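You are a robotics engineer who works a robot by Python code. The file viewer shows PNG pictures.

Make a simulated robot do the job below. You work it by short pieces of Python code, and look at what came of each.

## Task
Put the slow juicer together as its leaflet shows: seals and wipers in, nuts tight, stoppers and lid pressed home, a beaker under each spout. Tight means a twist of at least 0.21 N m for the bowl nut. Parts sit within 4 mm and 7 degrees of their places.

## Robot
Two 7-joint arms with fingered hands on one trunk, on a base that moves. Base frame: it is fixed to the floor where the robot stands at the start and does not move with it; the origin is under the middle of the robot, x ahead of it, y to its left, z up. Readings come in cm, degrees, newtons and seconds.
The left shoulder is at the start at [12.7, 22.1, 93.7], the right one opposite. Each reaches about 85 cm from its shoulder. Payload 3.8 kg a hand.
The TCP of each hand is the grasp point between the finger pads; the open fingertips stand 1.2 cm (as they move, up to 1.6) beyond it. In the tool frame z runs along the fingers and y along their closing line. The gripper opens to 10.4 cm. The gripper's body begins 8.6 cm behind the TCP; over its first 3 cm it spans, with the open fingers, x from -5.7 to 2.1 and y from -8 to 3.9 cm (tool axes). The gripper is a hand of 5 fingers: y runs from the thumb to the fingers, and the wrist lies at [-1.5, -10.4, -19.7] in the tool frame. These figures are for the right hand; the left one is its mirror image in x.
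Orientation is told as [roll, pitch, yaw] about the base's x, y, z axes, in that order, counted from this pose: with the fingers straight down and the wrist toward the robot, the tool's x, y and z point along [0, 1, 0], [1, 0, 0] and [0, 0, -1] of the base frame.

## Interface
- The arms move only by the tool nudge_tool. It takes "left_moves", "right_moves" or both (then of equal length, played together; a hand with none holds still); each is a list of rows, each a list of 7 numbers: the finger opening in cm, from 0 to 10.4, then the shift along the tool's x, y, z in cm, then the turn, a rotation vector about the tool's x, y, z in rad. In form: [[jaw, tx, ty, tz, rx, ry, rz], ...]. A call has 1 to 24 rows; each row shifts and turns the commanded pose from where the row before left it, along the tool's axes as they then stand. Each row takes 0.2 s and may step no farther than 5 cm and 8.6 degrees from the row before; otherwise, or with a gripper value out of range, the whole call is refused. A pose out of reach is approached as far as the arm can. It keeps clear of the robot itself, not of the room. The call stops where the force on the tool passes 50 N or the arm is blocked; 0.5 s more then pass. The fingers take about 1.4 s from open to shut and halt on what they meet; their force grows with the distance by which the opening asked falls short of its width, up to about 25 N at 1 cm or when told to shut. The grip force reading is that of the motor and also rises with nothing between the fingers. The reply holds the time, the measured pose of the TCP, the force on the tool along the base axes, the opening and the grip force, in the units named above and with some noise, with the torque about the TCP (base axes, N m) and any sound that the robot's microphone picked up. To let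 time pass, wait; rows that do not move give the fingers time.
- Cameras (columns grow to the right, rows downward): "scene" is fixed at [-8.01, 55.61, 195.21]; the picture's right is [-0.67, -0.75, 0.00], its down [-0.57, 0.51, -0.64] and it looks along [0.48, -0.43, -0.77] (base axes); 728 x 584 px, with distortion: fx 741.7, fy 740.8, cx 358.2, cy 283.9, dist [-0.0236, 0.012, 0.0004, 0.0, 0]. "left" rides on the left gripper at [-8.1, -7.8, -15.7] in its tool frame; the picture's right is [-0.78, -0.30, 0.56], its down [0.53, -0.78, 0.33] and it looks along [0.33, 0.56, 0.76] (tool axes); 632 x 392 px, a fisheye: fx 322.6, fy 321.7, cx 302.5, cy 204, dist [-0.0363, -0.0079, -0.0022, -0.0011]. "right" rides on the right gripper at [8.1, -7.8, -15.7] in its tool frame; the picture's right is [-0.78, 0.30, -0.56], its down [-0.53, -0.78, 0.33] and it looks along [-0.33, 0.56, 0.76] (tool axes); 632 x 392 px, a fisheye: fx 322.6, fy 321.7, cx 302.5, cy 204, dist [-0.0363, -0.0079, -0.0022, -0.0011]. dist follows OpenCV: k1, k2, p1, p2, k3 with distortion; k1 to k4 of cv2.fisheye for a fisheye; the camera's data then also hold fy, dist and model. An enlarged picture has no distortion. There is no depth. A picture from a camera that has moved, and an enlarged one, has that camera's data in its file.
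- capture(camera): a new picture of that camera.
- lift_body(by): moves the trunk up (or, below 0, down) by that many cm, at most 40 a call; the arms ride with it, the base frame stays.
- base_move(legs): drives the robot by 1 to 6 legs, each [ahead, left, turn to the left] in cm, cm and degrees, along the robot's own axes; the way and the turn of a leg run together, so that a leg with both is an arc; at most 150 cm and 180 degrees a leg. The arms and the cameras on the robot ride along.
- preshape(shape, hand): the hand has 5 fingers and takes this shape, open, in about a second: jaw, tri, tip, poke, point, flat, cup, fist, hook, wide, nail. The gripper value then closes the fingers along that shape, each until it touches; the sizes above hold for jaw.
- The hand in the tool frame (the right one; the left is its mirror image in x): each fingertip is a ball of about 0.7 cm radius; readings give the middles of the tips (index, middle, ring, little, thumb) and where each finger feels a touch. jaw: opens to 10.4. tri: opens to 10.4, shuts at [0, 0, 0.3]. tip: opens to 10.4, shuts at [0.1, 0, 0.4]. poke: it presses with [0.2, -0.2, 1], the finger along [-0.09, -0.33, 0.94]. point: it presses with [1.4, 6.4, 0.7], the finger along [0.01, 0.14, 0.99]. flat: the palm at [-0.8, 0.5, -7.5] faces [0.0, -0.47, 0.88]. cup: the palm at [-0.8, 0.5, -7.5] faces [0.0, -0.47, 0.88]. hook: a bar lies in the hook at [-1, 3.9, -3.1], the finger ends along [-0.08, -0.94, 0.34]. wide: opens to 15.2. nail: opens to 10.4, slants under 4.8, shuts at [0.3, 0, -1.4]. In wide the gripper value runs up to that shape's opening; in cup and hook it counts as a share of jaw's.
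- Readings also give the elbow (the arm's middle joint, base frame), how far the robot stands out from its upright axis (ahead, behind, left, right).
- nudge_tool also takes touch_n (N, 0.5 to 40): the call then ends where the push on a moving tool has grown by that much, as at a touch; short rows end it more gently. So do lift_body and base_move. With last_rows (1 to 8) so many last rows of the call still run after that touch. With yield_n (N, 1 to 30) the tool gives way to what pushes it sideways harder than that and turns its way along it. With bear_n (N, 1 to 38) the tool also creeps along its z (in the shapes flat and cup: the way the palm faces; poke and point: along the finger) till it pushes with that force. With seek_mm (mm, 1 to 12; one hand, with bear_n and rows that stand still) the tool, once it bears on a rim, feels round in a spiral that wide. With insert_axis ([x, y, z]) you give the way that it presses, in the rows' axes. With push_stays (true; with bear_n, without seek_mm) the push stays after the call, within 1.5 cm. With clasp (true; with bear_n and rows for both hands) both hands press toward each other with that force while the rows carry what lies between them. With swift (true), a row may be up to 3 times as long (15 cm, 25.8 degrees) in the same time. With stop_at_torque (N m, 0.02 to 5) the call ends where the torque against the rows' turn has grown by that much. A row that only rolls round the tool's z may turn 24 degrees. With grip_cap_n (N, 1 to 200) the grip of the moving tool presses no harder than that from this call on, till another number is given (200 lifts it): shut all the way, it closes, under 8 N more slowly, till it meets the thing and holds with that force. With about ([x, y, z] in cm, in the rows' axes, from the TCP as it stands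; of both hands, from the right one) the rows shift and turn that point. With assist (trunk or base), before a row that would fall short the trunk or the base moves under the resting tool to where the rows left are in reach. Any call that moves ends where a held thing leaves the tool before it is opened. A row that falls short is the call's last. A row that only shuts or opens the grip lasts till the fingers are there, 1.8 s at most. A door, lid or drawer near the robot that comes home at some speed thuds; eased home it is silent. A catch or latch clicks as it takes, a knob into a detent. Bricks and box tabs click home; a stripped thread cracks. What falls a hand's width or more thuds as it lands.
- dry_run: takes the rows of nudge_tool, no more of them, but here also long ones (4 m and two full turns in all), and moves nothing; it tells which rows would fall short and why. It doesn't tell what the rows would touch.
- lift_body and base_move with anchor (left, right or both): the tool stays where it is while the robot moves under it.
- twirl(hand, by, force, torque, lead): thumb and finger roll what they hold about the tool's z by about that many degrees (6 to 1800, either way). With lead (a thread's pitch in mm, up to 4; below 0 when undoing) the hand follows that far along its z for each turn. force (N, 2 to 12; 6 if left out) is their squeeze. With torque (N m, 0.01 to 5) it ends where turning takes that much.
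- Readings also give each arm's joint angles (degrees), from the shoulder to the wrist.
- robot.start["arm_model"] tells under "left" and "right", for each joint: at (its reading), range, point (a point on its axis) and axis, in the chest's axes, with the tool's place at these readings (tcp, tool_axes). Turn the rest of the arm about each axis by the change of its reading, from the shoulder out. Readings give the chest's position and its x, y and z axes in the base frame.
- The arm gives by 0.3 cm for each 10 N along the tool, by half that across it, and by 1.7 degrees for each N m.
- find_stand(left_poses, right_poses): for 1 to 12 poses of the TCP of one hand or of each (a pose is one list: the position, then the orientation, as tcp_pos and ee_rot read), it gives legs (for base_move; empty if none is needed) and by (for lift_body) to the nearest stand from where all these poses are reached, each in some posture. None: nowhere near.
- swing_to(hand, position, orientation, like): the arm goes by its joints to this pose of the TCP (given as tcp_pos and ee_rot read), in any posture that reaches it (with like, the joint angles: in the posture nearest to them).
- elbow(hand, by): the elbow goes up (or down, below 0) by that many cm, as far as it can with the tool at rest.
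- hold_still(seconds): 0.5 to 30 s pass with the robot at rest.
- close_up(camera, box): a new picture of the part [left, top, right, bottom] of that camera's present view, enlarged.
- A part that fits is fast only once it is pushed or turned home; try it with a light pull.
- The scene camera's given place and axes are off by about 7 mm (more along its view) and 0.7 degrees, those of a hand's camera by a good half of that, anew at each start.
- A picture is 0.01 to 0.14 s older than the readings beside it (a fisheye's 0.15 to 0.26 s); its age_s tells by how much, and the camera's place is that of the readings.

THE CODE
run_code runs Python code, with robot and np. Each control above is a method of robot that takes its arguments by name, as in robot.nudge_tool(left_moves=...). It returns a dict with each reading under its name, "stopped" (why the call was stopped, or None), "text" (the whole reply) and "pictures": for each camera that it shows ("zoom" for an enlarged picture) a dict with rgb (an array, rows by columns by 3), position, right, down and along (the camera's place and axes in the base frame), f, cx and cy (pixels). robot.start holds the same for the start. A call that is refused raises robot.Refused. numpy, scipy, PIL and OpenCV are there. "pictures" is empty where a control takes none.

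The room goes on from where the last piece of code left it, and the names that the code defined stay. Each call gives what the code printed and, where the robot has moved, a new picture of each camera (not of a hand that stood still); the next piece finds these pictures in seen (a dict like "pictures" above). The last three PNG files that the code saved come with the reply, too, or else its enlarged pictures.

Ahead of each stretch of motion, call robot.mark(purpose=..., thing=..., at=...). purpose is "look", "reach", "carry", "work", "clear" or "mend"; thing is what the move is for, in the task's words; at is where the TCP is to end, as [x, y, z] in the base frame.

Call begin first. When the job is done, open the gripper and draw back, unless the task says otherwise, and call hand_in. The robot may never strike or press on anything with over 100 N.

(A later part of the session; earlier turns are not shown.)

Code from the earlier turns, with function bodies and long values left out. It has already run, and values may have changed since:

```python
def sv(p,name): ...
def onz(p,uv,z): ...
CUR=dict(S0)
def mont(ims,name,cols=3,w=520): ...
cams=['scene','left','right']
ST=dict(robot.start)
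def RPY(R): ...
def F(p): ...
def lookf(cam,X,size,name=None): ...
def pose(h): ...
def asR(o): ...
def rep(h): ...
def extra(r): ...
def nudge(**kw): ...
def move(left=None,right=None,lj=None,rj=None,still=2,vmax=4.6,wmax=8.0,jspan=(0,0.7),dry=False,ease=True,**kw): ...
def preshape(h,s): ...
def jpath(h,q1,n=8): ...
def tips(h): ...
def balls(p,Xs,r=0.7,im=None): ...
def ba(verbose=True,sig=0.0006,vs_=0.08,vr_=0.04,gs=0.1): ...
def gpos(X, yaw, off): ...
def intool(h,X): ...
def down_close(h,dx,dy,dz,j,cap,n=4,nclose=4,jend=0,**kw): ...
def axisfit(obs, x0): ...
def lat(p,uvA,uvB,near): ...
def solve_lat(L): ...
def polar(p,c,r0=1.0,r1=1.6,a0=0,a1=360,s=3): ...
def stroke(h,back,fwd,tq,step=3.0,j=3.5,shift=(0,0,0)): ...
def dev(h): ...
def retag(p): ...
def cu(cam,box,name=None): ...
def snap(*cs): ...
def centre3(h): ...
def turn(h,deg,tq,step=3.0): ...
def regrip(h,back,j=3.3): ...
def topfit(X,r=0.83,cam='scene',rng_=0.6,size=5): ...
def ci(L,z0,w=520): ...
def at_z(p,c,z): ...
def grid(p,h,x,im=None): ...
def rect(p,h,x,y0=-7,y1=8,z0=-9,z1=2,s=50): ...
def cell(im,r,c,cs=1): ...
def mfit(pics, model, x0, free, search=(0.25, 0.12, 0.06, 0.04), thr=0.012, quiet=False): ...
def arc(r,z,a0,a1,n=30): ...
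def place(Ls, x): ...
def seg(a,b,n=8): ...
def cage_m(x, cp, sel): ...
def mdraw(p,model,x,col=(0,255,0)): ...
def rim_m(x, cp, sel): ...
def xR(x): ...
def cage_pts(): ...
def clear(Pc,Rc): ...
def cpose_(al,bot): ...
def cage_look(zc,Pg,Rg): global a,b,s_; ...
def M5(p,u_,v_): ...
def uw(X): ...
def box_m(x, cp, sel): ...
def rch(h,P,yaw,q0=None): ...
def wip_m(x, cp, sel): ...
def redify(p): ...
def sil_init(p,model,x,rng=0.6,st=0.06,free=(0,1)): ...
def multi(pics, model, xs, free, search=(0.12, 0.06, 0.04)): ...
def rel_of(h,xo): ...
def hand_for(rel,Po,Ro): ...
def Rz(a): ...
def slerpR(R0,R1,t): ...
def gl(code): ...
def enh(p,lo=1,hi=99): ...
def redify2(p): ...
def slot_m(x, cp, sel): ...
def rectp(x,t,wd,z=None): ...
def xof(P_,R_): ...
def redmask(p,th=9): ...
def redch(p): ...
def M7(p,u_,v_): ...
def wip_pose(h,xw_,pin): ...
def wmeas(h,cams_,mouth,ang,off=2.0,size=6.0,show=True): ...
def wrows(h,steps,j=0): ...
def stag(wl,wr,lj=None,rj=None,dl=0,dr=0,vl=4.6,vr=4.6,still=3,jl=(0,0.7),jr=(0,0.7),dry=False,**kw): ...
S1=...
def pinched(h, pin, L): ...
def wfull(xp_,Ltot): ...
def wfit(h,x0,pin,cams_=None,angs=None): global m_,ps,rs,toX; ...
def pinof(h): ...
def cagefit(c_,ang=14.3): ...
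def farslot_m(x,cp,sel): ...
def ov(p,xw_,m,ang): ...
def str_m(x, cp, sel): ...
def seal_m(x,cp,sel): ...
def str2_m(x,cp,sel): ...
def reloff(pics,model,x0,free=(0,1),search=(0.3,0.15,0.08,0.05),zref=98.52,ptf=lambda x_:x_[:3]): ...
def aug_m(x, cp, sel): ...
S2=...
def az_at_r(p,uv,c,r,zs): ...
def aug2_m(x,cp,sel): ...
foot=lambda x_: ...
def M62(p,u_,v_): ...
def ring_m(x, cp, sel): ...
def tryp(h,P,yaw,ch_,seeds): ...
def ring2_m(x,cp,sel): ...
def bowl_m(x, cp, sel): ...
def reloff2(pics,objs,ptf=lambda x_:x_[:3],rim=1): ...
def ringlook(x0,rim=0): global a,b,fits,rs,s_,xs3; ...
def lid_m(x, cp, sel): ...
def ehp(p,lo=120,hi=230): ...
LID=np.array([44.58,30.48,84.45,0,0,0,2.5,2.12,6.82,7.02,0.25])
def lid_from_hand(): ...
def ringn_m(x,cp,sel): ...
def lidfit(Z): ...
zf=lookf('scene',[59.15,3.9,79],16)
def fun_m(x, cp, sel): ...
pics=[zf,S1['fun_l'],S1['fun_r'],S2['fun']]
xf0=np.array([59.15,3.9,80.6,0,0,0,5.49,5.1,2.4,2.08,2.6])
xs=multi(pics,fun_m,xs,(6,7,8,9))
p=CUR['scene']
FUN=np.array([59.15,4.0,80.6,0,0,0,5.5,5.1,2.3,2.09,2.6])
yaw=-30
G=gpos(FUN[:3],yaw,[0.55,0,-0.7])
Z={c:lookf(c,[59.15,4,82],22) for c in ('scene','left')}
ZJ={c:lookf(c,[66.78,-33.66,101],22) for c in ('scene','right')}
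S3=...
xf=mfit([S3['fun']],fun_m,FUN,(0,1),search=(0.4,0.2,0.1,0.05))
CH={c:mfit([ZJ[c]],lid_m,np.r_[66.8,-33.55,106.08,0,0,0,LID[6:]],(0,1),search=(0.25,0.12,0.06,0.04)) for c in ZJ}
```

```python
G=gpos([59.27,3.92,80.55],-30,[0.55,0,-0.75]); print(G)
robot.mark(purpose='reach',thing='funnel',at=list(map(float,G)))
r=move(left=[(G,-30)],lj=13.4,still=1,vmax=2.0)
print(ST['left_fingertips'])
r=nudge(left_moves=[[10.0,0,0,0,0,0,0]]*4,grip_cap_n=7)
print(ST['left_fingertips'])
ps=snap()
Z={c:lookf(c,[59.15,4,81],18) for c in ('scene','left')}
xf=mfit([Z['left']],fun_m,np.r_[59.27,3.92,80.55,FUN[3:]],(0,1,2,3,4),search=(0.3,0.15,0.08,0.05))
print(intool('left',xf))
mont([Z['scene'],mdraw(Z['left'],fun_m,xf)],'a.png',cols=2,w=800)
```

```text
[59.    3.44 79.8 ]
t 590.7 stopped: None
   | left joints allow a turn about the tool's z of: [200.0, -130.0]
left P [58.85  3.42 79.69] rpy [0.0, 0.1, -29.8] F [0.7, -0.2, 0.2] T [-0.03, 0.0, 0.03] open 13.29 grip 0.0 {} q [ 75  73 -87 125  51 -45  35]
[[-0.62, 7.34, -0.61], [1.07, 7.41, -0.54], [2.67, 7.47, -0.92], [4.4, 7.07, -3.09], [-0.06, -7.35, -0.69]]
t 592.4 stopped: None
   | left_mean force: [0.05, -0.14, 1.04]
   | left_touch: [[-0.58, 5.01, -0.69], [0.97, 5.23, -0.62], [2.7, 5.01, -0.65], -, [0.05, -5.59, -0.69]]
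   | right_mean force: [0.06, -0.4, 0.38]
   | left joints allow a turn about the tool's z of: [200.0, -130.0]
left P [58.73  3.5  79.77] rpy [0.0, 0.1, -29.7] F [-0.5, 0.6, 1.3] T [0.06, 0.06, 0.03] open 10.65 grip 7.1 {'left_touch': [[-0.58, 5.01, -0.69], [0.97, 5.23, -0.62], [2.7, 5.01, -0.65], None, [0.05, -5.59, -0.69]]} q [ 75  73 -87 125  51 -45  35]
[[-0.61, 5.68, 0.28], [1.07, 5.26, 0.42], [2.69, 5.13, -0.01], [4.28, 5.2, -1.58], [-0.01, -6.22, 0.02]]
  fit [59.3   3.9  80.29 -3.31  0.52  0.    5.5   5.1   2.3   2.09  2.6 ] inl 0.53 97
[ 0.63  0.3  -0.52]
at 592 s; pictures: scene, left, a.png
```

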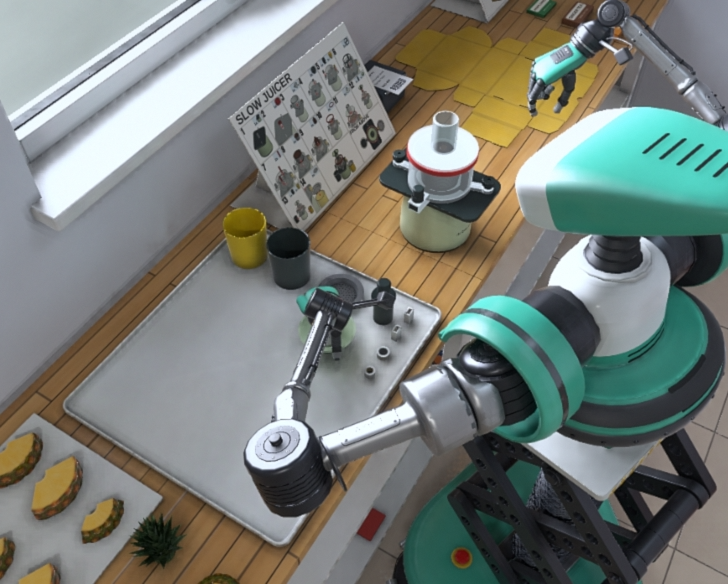

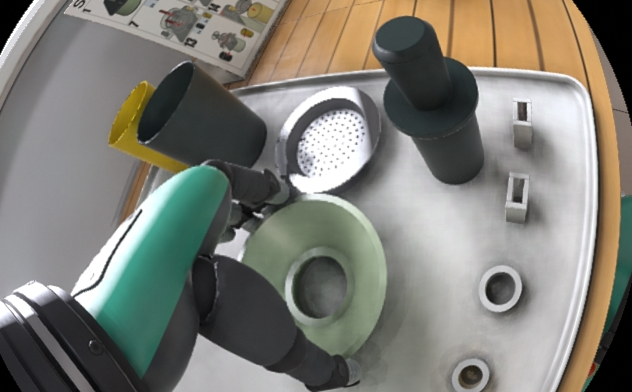

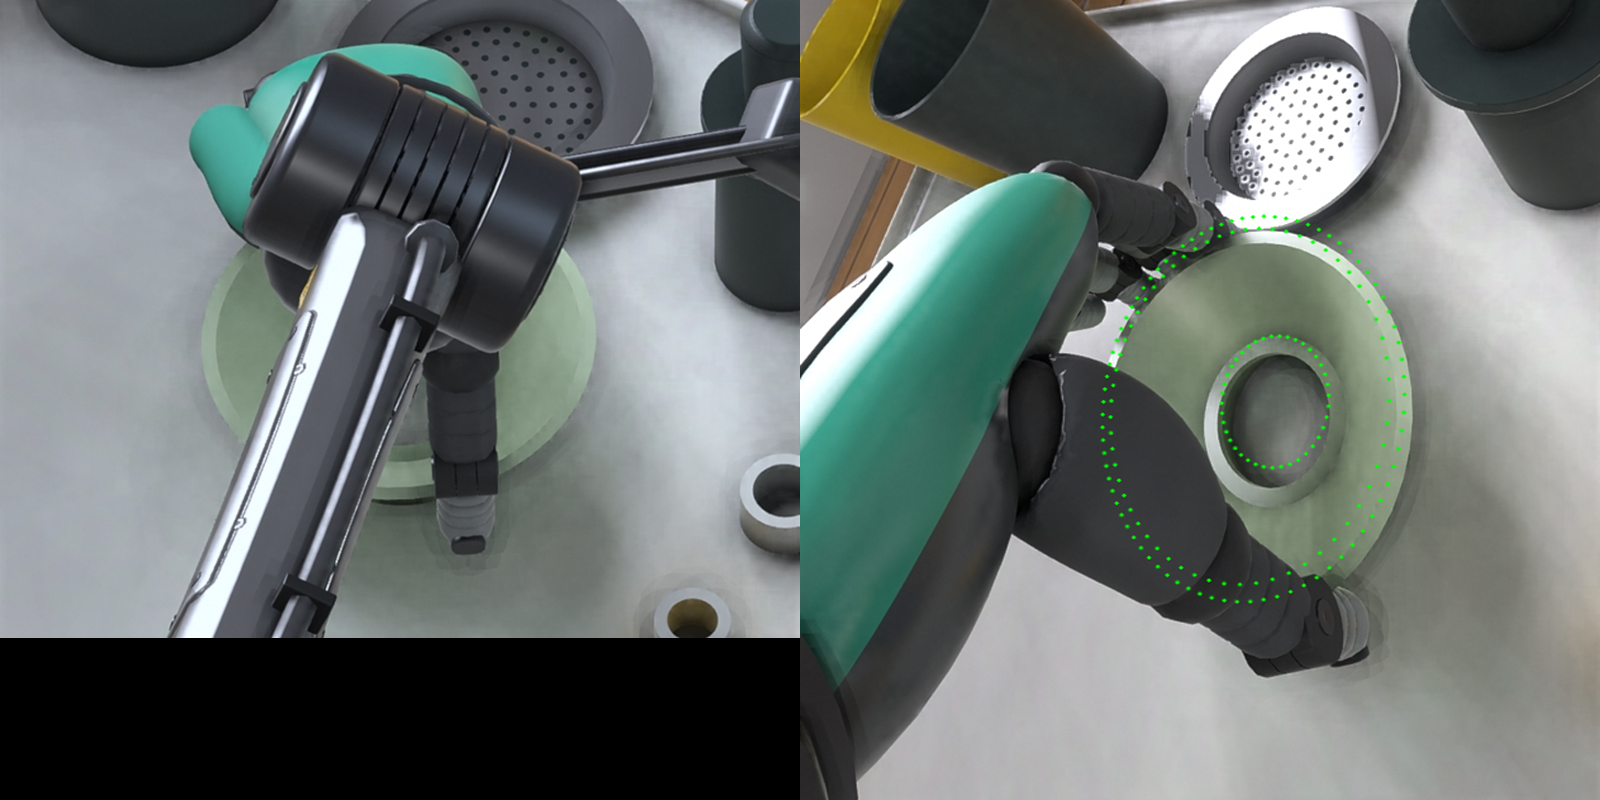

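```python
P_,R_=pose('left')
x0=np.r_[P_+R_@np.array([0.6,-0.22,-0.68]),FUN[3:]]
xf=mfit([Z['left']],fun_m,x0,(0,1),search=(0.3,0.15,0.08,0.05))
xf=mfit([Z['left']],fun_m,xf,(0,1,2,3,4),search=(0.1,0.06,0.04))
print(intool('left',xf))
sv(mdraw(Z['left'],fun_m,xf),'a.png')
REL=rel_of('left',xf)
yaw=-30
Ph,Rh=hand_for(REL,[66.78,-33.55,111.6],Rz(0)); print(Ph,RPY(Rh))
r=move(left=[([P_[0],P_[1],88],-29.7,3),([61,-8,108],-30,10),([Ph[0],Ph[1]+3,113.5],yaw,2.5),(Ph,yaw)],dry=True)
```

```text
fit [58.9   4.21 80.45  0.    0.    0.    5.5   5.1   2.3   2.09  2.6 ] inl 0.87 127
  fit [58.9   4.21 80.44  0.06  0.02  0.    5.5   5.1   2.3   2.09  2.6 ] inl 0.88 128
[ 0.7  -0.21 -0.67]
[ 66.61 -34.26 110.93] [ -0.05   0.05 -29.7 ]
17 rows; every row is in reach
left fingertips at the last pose, as now bent (base frame): [[71.4, -37.7, 110.6], [71.9, -36.0, 110.5], [72.6, -34.6, 110.9], [73.3, -33.1, 112.5], [61.3, -31.3, 110.9]]
at 592 s; pictures: scene, a.png
```

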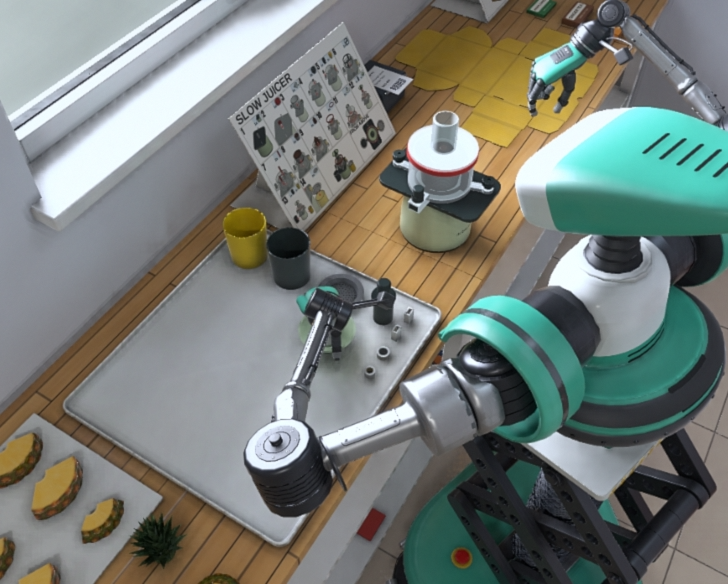

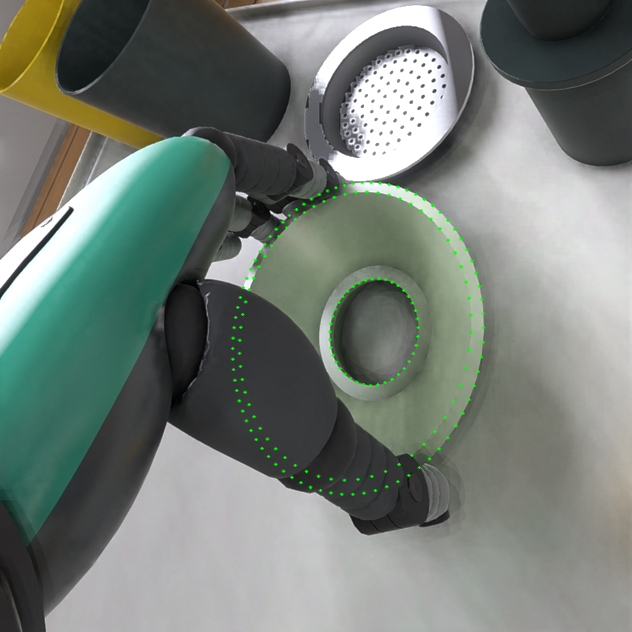

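```python
S3['push2']=lookf('left',[55.9,-7.7,83],14); S3['db2']=lookf('left',[76.9,-1.2,82],18); S3['sieve2']=lookf('left',[65.9,-5.2,77.5],14)
Ph,Rh=hand_for(REL,[66.74,-33.6,111.3],Rz(0))
robot.mark(purpose='carry',thing='funnel',at=[float(Ph[0]),float(Ph[1]),108.0])
r=move(left=[([P_[0],P_[1],88],-29.7,3),([61,-8,108],-30,10),([Ph[0],Ph[1]+2,113.2],yaw,2.5),(Ph,yaw)],still=4,vmax=4.0)
ps=snap()
X=[66.78,-33.6,108]
Z={c:lookf(c,X,18) for c in cams}
mont([Z[c] for c in cams],'a.png',cols=3,w=640)
```

```text
t 596.6 stopped: None
   | left_mean force: [-0.29, -0.38, -0.79]
   | left_touch: [[-0.61, 5.0, -0.66], [0.95, 5.21, -0.73], [2.6, 4.79, -0.75], -, [0.04, -5.74, -0.57]]
   | right_mean force: [-0.31, -0.02, 0.01]
   | left joints allow a turn about the tool's z of: [60.0, -40.0]
left P [ 66.7  -34.45 110.6 ] rpy [-0.1, -0.3, -30.1] F [0.5, 0.6, -0.4] T [-0.01, -0.01, -0.01] open 10.42 grip 6.9 {'left_touch': [[-0.61, 5.0, -0.66], [0.95, 5.21, -0.73], [2.6, 4.79, -0.75], None, [0.04, -5.74, -0.57]]} q [120  -4 -85  65  83 -74  43]
at 597 s; pictures: scene, left, a.png
```

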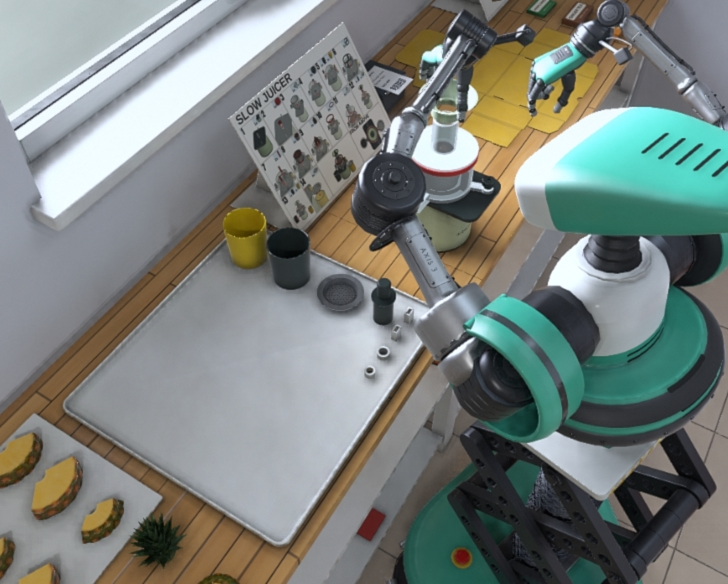

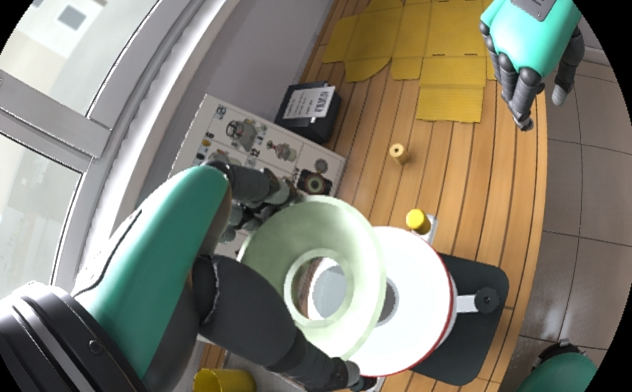

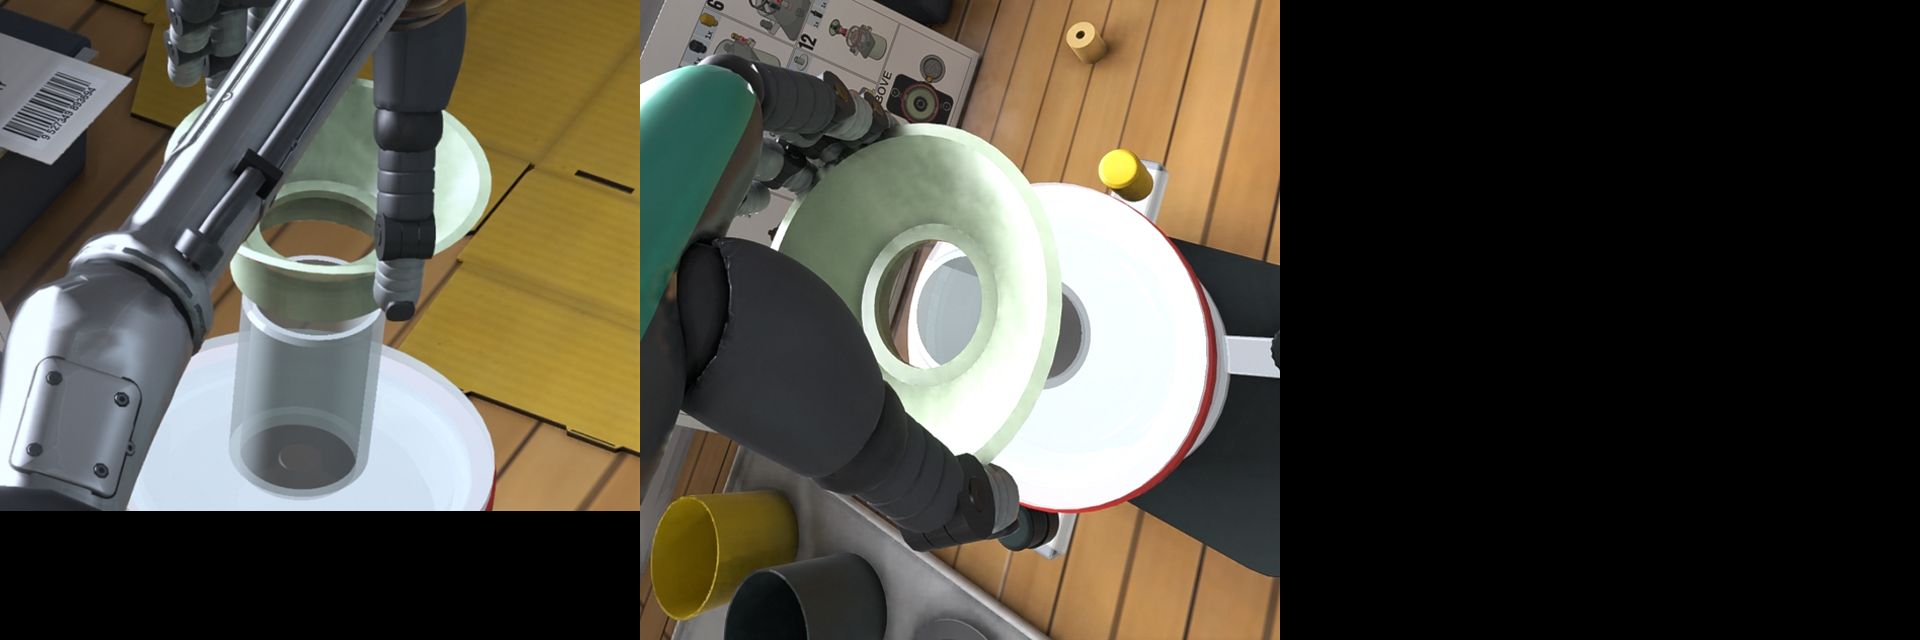

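```python
Z['right']=lookf('right',[66.78,-33.6,104.5],14)
Z['scene']=lookf('scene',[66.78,-33.6,106],17)
# refine lid dims with the unobstructed pictures
pics=[ZJ['scene'],ZJ['right']]
xs=multi(pics,lid_m,[CH['scene'],CH['right']],(2,6,7,8),search=(0.2,0.12,0.06,0.04))
print(np.round(xs,2))
def obj_from_hand(h,REL):
    P_,R_=pose(h); Ro=R_@REL[1].T; return np.r_[xof(P_-Ro@REL[0],Ro)[:5],0]
x0=np.r_[obj_from_hand('left',REL),FUN[6:]]; print(x0)
fl=mfit([Z['left']],fun_m,x0,(0,1),search=(0.3,0.15,0.08,0.05)); fl=mfit([Z['left']],fun_m,fl,(0,1,2,3,4),search=(0.1,0.06,0.04))
fs=mfit([Z['scene']],fun_m,fl,(0,1),search=(0.3,0.15,0.08,0.05))
ll=mfit([Z['left']],lid_m,xs[0],(0,1),search=(0.3,0.15,0.08,0.05)); ls=mfit([Z['scene']],lid_m,xs[0],(0,1),search=(0.3,0.15,0.08,0.05))
def d2(p,m1,x1,m2,x2):
    q=dict(p); q['rgb']=mdraw(p,m1,x1); return mdraw(q,m2,x2,(255,0,0))
mont([d2(Z['scene'],fun_m,fs,lid_m,ls),d2(Z['left'],fun_m,fl,lid_m,ll),Z['right']],'a.png',cols=3,w=640)
```

```text
fit [ 66.71 -33.58 105.79   0.     0.     0.     2.52   2.27   6.91   7.02   0.25  66.98 -33.91  67.05 -33.03] inl 0.56 367
[[ 66.98 -33.91 105.79   0.     0.     0.     2.52   2.27   6.91   7.02   0.25]
 [ 67.05 -33.03 105.79   0.     0.     0.     2.52   2.27   6.91   7.02   0.25]]
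[ 66.87 -33.74 111.27  -0.22  -0.28   0.     5.5    5.1    2.3    2.09   2.6 ]
  fit [ 66.84 -33.71 111.27  -0.22  -0.28   0.     5.5    5.1    2.3    2.09   2.6 ] inl 0.81 130
  fit [ 66.85 -33.71 111.26   0.35  -0.6    0.     5.5    5.1    2.3    2.09   2.6 ] inl 0.88 128
  fit [ 66.93 -33.82 111.26   0.35  -0.6    0.     5.5    5.1    2.3    2.09   2.6 ] inl 0.84 140
  fit [ 67.15 -33.93 105.79   0.     0.     0.     2.52   2.27   6.91   7.02   0.25] inl 0.48 88
  fit [ 67.2  -34.18 105.79   0.     0.     0.     2.52   2.27   6.91   7.02   0.25] inl 0.68 161
at 597 s; pictures: a.png
```

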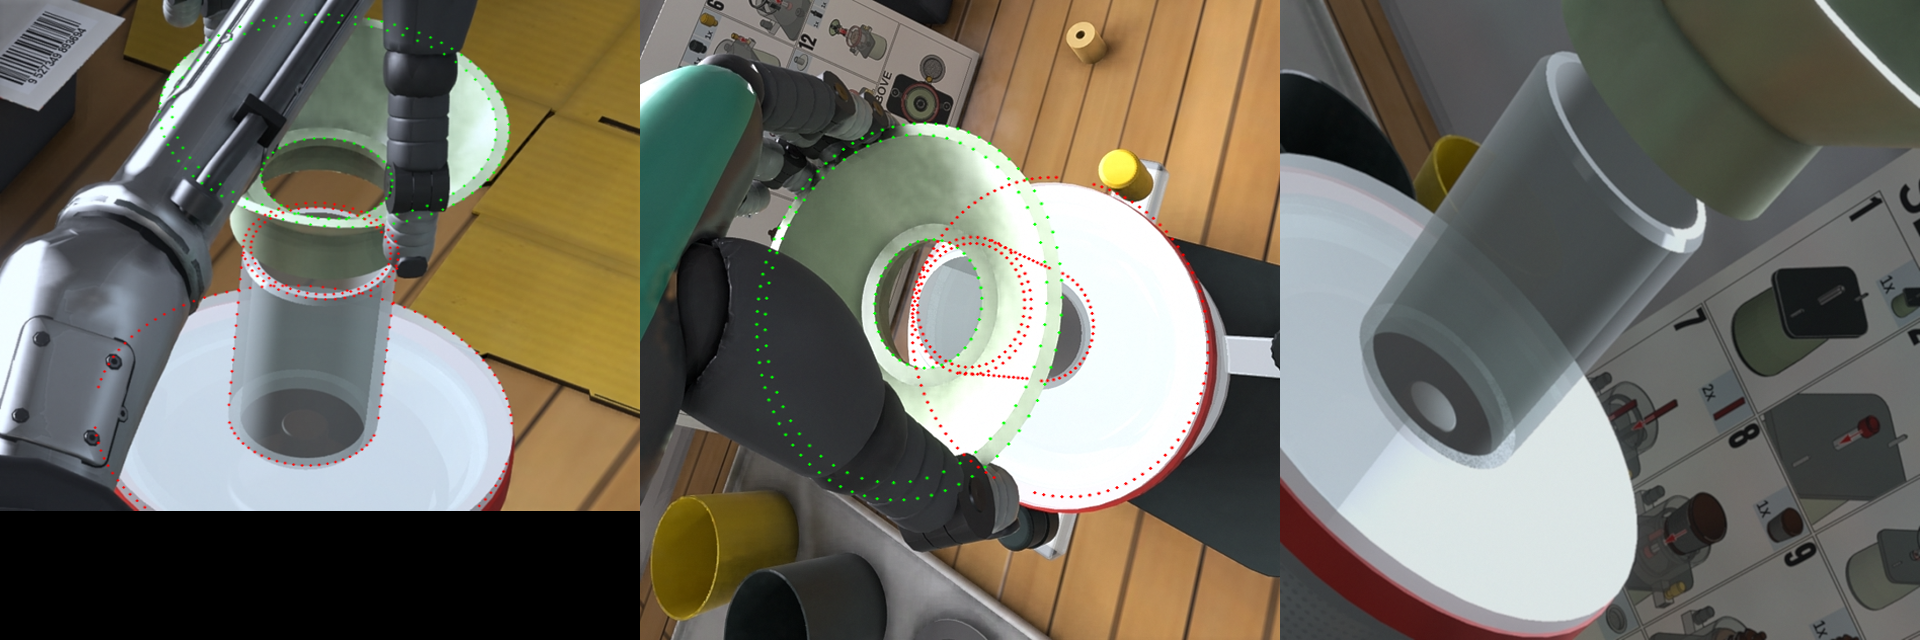

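```python
def lid2_m(x,cp,sel):
    # chute top X,Y,Z,..., Rc_o,Rc_i,Hc,Rd,td  (chamfered top)
    if sel is None: sel=np.degrees(np.arctan2(cp[1]-x[1],cp[0]-x[0]))
    a_=sel; dist=np.hypot(cp[0]-x[0],cp[1]-x[1]); t=np.degrees(np.arccos(min(x[6]/dist,1)))
    L=[arc(x[7],0,0,354,50),arc(x[6],-0.25,a_-70,a_+70,24),arc(x[9],-x[8],a_+95,a_+265,50),arc(x[9],-x[8]-x[10],a_-80,a_+80,50)]
    for s_1 in (-t,t): c_=np.radians(a_+s_1); L.append(seg([x[6]*np.cos(c_),x[6]*np.sin(c_),-0.5],[x[6]*np.cos(c_),x[6]*np.sin(c_),-x[8]+0.5],20))
    return place(L,x),sel
def sock_m(x,cp,sel):
    # rim centre..., Rs, depth
    if sel is None: sel=np.degrees(np.arctan2(cp[1]-x[1],cp[0]-x[0]))
    a_=sel; dist=np.hypot(cp[0]-x[0],cp[1]-x[1]); t=np.degrees(np.arccos(min(x[6]/dist,1)))
    L=[arc(x[6],-x[7],a_-t+5,a_+t-5,40)]
    for s_1 in (-t,t): c_=np.radians(a_+s_1); L.append(seg([x[6]*np.cos(c_),x[6]*np.sin(c_),-x[7]+0.15],[x[6]*np.cos(c_),x[6]*np.sin(c_),-x[7]+1.2],12))
    return place(L,x),sel
x0=np.r_[66.78,-33.6,106.0,0,0,0,2.5,2.15,6.82,7.02,0.25]
xj=mfit([ZJ['scene'],ZJ['right']],lid2_m,x0,(0,1,2,6,7,8),search=(0.25,0.12,0.06,0.04))
LL={c:mfit([Z[c]],lid2_m,xj,(0,1),search=(0.25,0.12,0.06,0.04)) for c in cams}
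s0=np.r_[fl[:6],2.85,4.0]
SS={c:mfit([Z[c]],sock_m,s0,(0,1,6),search=(0.3,0.12,0.06,0.04)) for c in ('scene','right')}
mont([d2(Z['scene'],sock_m,SS['scene'],lid2_m,LL['scene']),d2(Z['left'],fun_m,fl,lid2_m,LL['left']),d2(Z['right'],sock_m,SS['right'],lid2_m,LL['right'])],'a.png',cols=3,w=640)
for c,o in (('scene',SS['scene']),('scene',fs),('left',fl),('right',SS['right'])):
    Pb=o[:3]+xR(o)@np.array([0,0,-4.0]); d=Pb[:2]-LL[c][:2]; v=Pb-F(Z[c])['position']; hv=v[:2]/np.hypot(*v[:2]); n=np.array([-hv[1],hv[0]])
    print(c,np.round(d,2),'n',np.round(n,2),'lat %.2f along %.2f'%(d@n,d@hv))
```

```text
fit [ 66.74 -33.62 106.     0.     0.     0.     2.5    2.23   6.8    7.02   0.25] inl 0.59 289
  fit [ 66.93 -33.86 106.     0.     0.     0.     2.5    2.23   6.8    7.02   0.25] inl 0.71 129
  fit [ 66.91 -33.61 106.     0.     0.     0.     2.5    2.23   6.8    7.02   0.25] inl 0.50 109
  fit [ 66.73 -33.83 106.     0.     0.     0.     2.5    2.23   6.8    7.02   0.25] inl 0.66 116
  fit [ 66.92 -33.68 111.26   0.35  -0.6    0.     2.84   4.  ] inl 0.71 49
  fit [ 66.54 -34.04 111.26   0.35  -0.6    0.     3.01   4.  ] inl 0.65 26
scene [0.03 0.21] n [0.77 0.64] lat 0.16 along -0.14
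scene [0.04 0.07] n [0.77 0.64] lat 0.08 along -0.02
left [-0.02 -0.08] n [-0.38  0.93] lat -0.06 along -0.05
right [-0.14 -0.18] n [-0.82  0.57] lat 0.02 along -0.23
at 597 s; pictures: a.png
```

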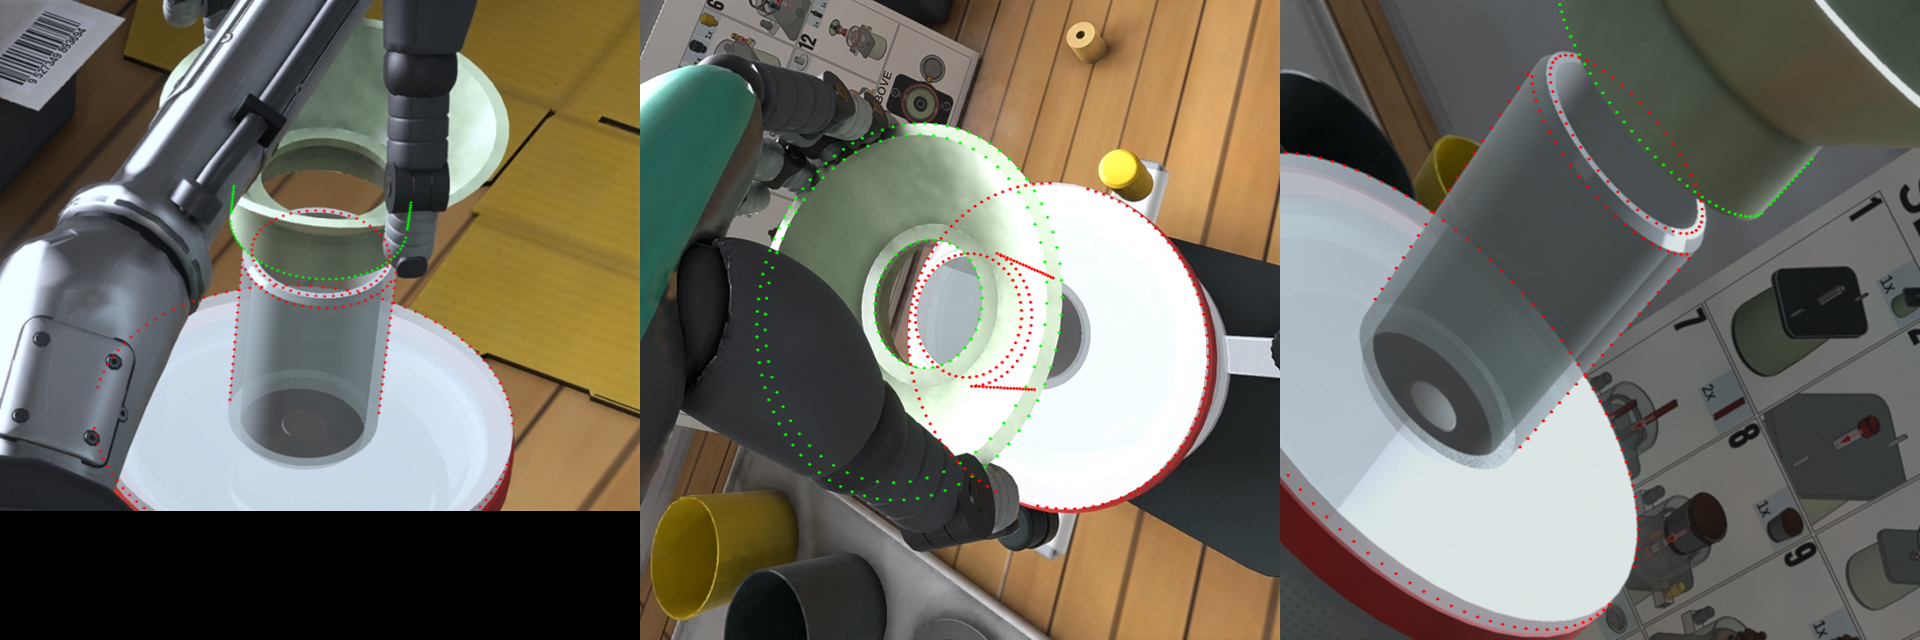

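```python
r=nudge(left_moves=wrows('left',[[-0.05,0,-0.5],[0,0,-0.5],[0,0,-0.4],[0,0,-0.4],[0,0,-0.3],[0,0,-0.3],[0,0,-0.2],[0,0,-0.15]],10.0)+[[10.0,0,0,0,0,0,0]]*3,touch_n=3)
ps=snap()
Z={c:lookf(c,[66.78,-33.6,106.5],18) for c in cams}
Z['right']=lookf('right',[66.78,-33.6,104.5],14)
x0=np.r_[obj_from_hand('left',rel_of('left',fl)) if False else obj_from_hand('left',REL),FUN[6:]]; print(x0)
fl=mfit([Z['left']],fun_m,x0,(0,1,2),search=(0.3,0.15,0.08,0.05)); fl=mfit([Z['left']],fun_m,fl,(0,1,2,3,4),search=(0.1,0.06,0.04))
mont([Z['scene'],mdraw(Z['left'],fun_m,fl),Z['right']],'a.png',cols=3,w=640)
```

```text
t 599.2 stopped: stopped in row 11 (left hand): the force on the tool changed by as much as was asked; the commanded pose now lies on the row's line, as far along as the tool got
   | left_mean force: [0.2, -0.16, 2.03]
   | left_touch: [[-0.61, 5.02, -0.63], [0.97, 5.19, -0.79], [2.64, 4.95, -0.73], -, [0.12, -5.55, -0.57]]
   | right_mean force: [-0.15, -0.19, -0.05]
   | left joints allow a turn about the tool's z of: [70.0, -50.0]
   | stopped in row 11 (left hand): the force on the tool changed by as much as was asked; the commanded pose now lies on the row's line, as far along as the tool got
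left P [ 66.54 -34.31 108.13] rpy [-0.1, -0.3, -30.1] F [-1.0, -0.4, 1.9] T [0.01, 0.05, 0.04] open 10.31 grip 7.4 {'left_touch': [[-0.61, 5.02, -0.63], [0.97, 5.19, -0.79], [2.64, 4.95, -0.73], None, [0.12, -5.55, -0.57]]} q [120  -3 -88  69  82 -71  46]
[ 66.71 -33.6  108.8   -0.22  -0.28   0.     5.5    5.1    2.3    2.09   2.6 ]
  fit [ 66.74 -33.58 108.83  -0.22  -0.28   0.     5.5    5.1    2.3    2.09   2.6 ] inl 0.91 130
  fit [ 66.75 -33.57 108.82  -0.25  -0.39   0.     5.5    5.1    2.3    2.09   2.6 ] inl 0.91 131
at 599 s; pictures: scene, left, a.png
```

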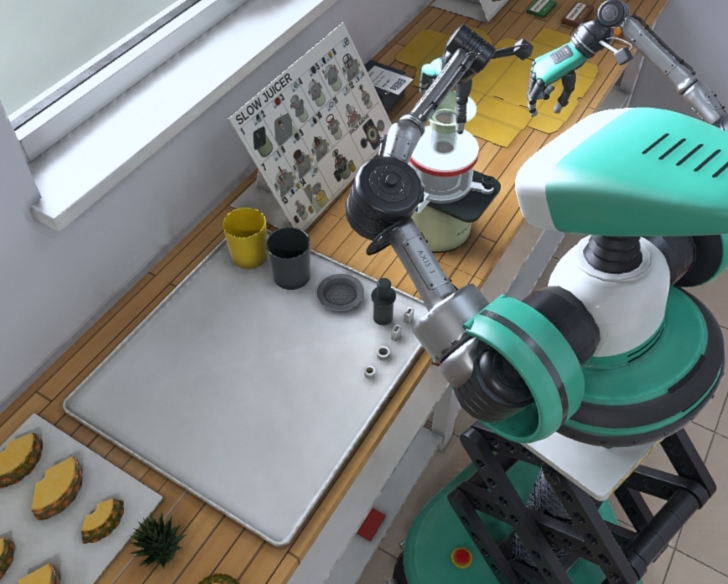

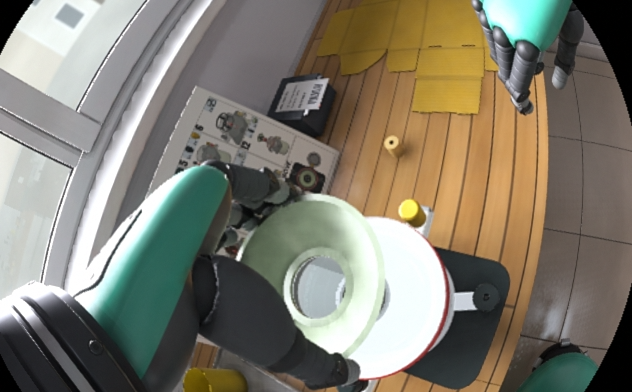

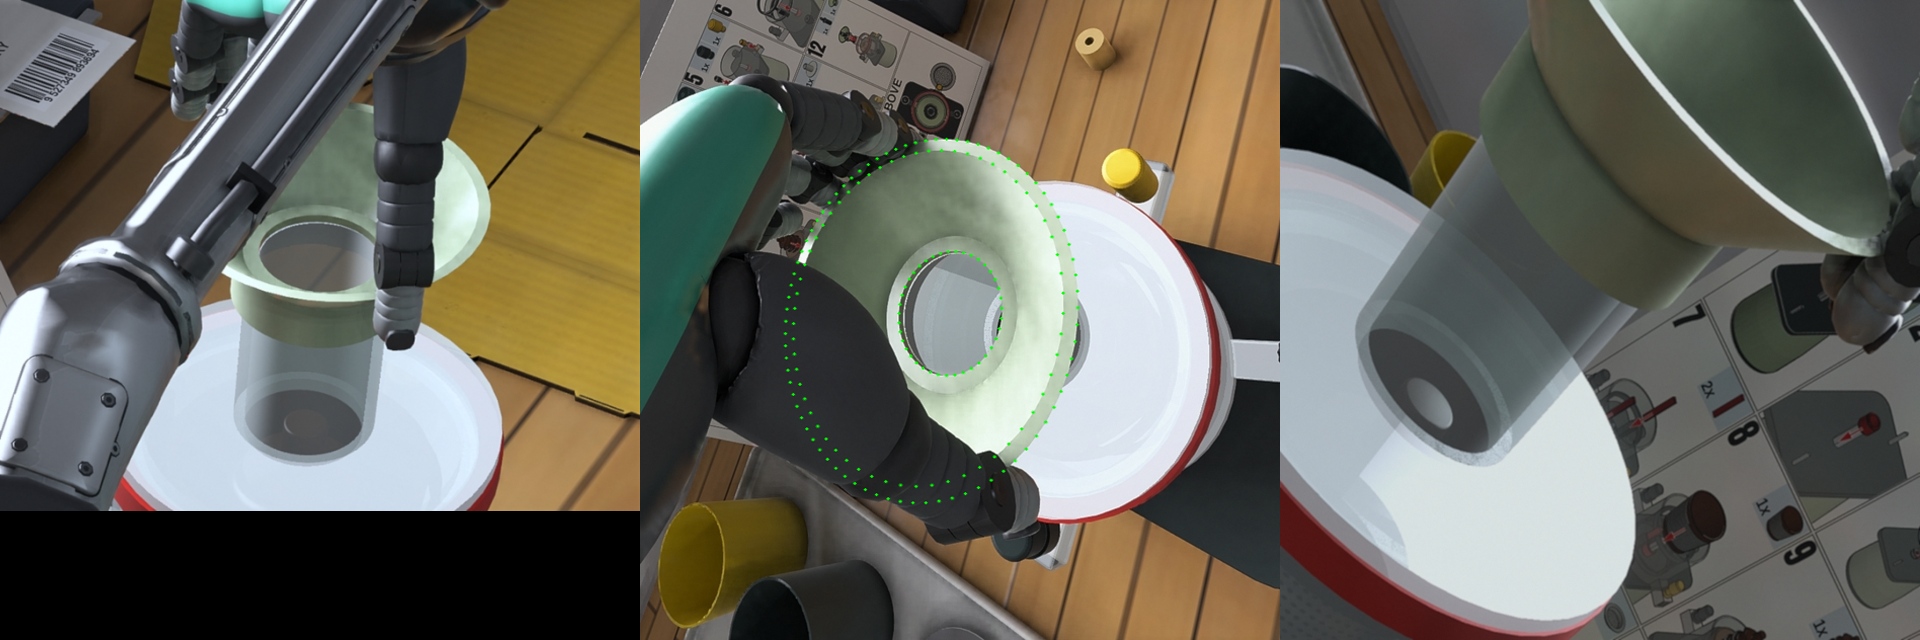

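```python
def push_m(x,cp,sel):
    # knob top X,Y,Z,rx,ry,0,Rk,dzf,Rf,Rb,H
    if sel is None: sel=np.degrees(np.arctan2(cp[1]-x[1],cp[0]-x[0]))
    a_=sel; dist=np.hypot(cp[0]-x[0],cp[1]-x[1])
    L=[arc(x[8],-x[7],a_+60,a_+130,16),arc(x[8],-x[7],a_-130,a_-60,16),arc(x[8],-x[7]-0.25,a_-70,a_+70,24),arc(x[9],-x[10],a_-70,a_+70,24),arc(x[6]-0.25,0,0,350,30)]
    for Rr,z0,z1 in ((x[6],-0.6,-x[7]+1.6),(x[9],-x[7]-2.5,-x[10]+0.5)):
        t=np.degrees(np.arccos(min(Rr/dist,1)))
        for s_1 in (-t,t): c_=np.radians(a_+s_1); L.append(seg([Rr*np.cos(c_),Rr*np.sin(c_),z0],[Rr*np.cos(c_),Rr*np.sin(c_),z1],14))
    return place(L,x),sel
pics=[S3['push_s'],S3['push'],S3['push2']]
xp0=np.array([55.9,-7.7,87.7,0,0,0,1.25,3.9,2.46,2.0,11.25])
xs=[mfit([p],push_m,xp0,(0,1),search=(0.4,0.2,0.1,0.05)) for p in pics]
xp=mfit(pics,push_m,np.mean(xs,0),(0,1,2,6,7,8,9,10),search=(0.25,0.12,0.06,0.04))
zz=lookf('left',[66.78,-33.6,106.3],6)
mont([mdraw(p,push_m,xp) for p in pics]+[zz],'a.png',cols=4,w=480)
for yaw in (-30,-50):
    move(left=[([66.6,-34.3,112],-30,2),([57,-10,104],yaw,8),([55.9,-7.7,87],yaw,0),([55.9,-7.7,100],yaw,5),([61,-18,120],yaw,6),([66.7,-33.6,121],yaw,1.5),([66.7,-33.6,110],yaw)],dry=True)
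```

```text
fit [55.77 -7.61 87.7   0.    0.    0.    1.25  3.9   2.46  2.   11.25] inl 0.69 130
  fit [56.04 -7.7  87.7   0.    0.    0.    1.25  3.9   2.46  2.   11.25] inl 0.54 130
  fit [55.74 -7.53 87.7   0.    0.    0.    1.25  3.9   2.46  2.   11.25] inl 0.43 119
  fit [55.93 -7.76 87.54  0.    0.    0.    1.31  3.97  2.44  2.   11.07] inl 0.54 355
27 rows; every row is in reach
left fingertips at the last pose, as now bent (base frame): [[71.3, -37.0, 109.6], [71.9, -35.4, 109.4], [72.7, -33.9, 109.9], [73.1, -32.3, 111.4], [61.4, -30.5, 109.9]]
27 rows; every row is in reach
left fingertips at the last pose, as now bent (base frame): [[69.9, -38.3, 109.6], [71.0, -37.0, 109.4], [72.2, -35.9, 109.9], [73.2, -34.6, 111.4], [62.8, -28.9, 109.9]]
at 599 s; pictures: scene, a.png
```

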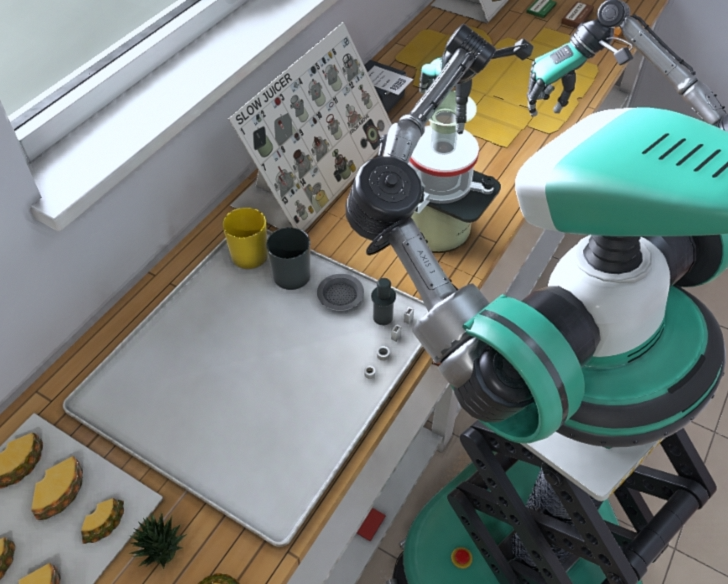

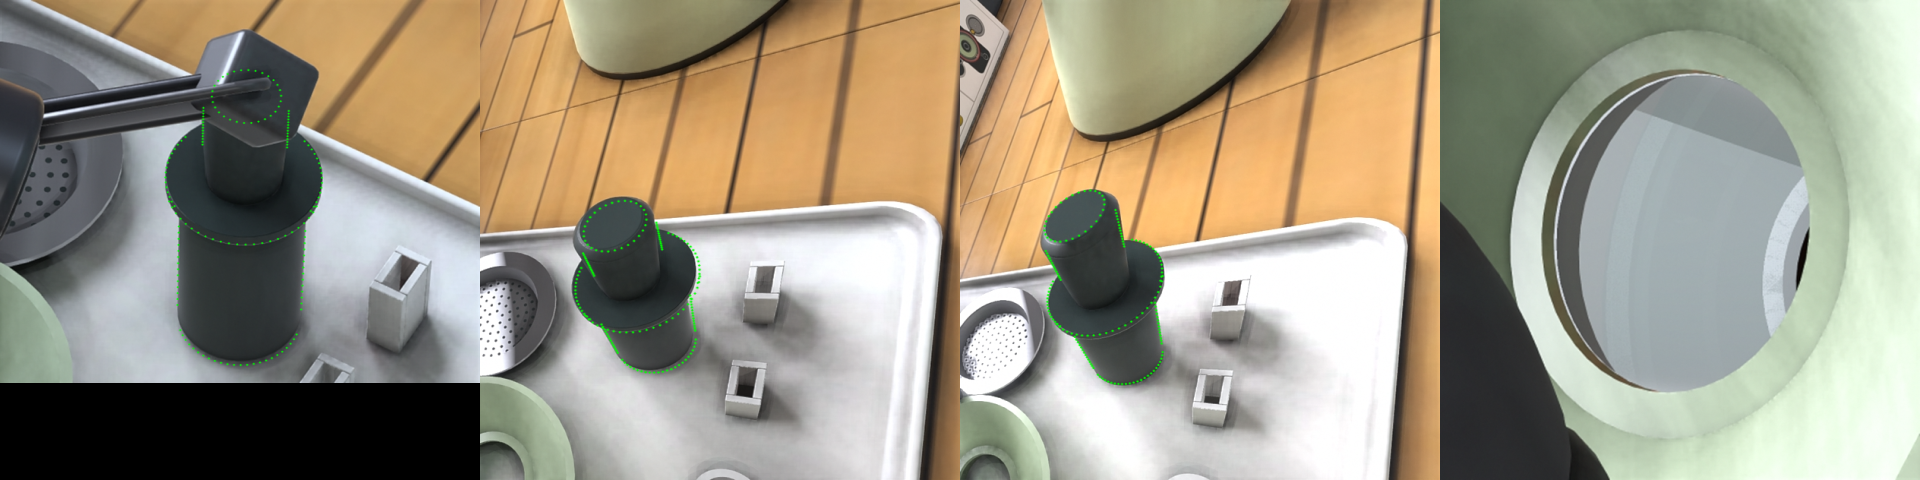

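```python
PUSH=xp.copy()
robot.mark(purpose='clear',thing='funnel',at=[66.6,-34.3,112.5])
r=nudge(left_moves=[[13.2,0,0,0,0,0,0]])
robot.mark(purpose='reach',thing='pusher',at=[55.93,-7.7,86.5])
r=move(left=[([66.6,-34.3,113],-30,2),([62,-22,112],-30,6),([56.5,-9,103],-30,6),([55.93,-7.7,92],-30)],lj=10.4,jspan=(0.4,0.9),still=0)
r=preshape('left','tri')
ps=snap()
Z={c:lookf(c,[55.9,-7.7,84],12) for c in ('scene','left')}
ZJ={c:lookf(c,[66.78,-33.6,104.5],17) for c in ('scene','right')}
xpl=mfit([Z['left']],push_m,PUSH,(0,1),search=(0.4,0.2,0.1,0.05)); xpl2=mfit([Z['left']],push_m,xpl,(0,1,2),search=(0.1,0.05))
print(intool('left',xpl))
mont([Z['scene'],mdraw(Z['left'],push_m,xpl),ZJ['scene'],ZJ['right']],'a.png',cols=2,w=640)
```

```text
t 600.9 stopped: None
   | left_mean force: [-0.04, -0.29, 1.3]
   | right_mean force: [0.11, 0.12, 0.05]
   | left joints allow a turn about the tool's z of: [70.0, -50.0]
left P [ 66.59 -34.21 107.98] rpy [-0.1, -0.4, -30.1] F [0.1, 0.2, 0.7] T [0.01, 0.0, 0.02] open 13.25 grip 0.2 {} q [120  -3 -88  69  82 -71  46]
t 603.7 stopped: None
   | left joints allow a turn about the tool's z of: [210.0, -120.0]
left P [56.08 -7.69 91.98] rpy [0.0, 0.2, -30.2] F [-0.5, 1.1, 0.1] T [-0.02, 0.04, 0.0] open 10.22 grip 0.1 {} q [105  57 -97 134  61 -63  55]
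t 604.6 stopped: None
10.27 [[-0.93, 5.85, 0.28], [0.86, 5.92, 0.43], [2.51, -0.72, -5.24], [3.66, -0.88, -5.72], [-0.07, -5.97, 0.15]]
  fit [56.14 -7.5  87.54  0.    0.    0.    1.31  3.97  2.44  2.   11.07] inl 0.77 155
  fit [56.11 -7.51 87.59  0.    0.    0.    1.31  3.97  2.44  2.   11.07] inl 0.80 158
[ 0.21 -0.03  4.42]
at 605 s; pictures: scene, left, a.png
```

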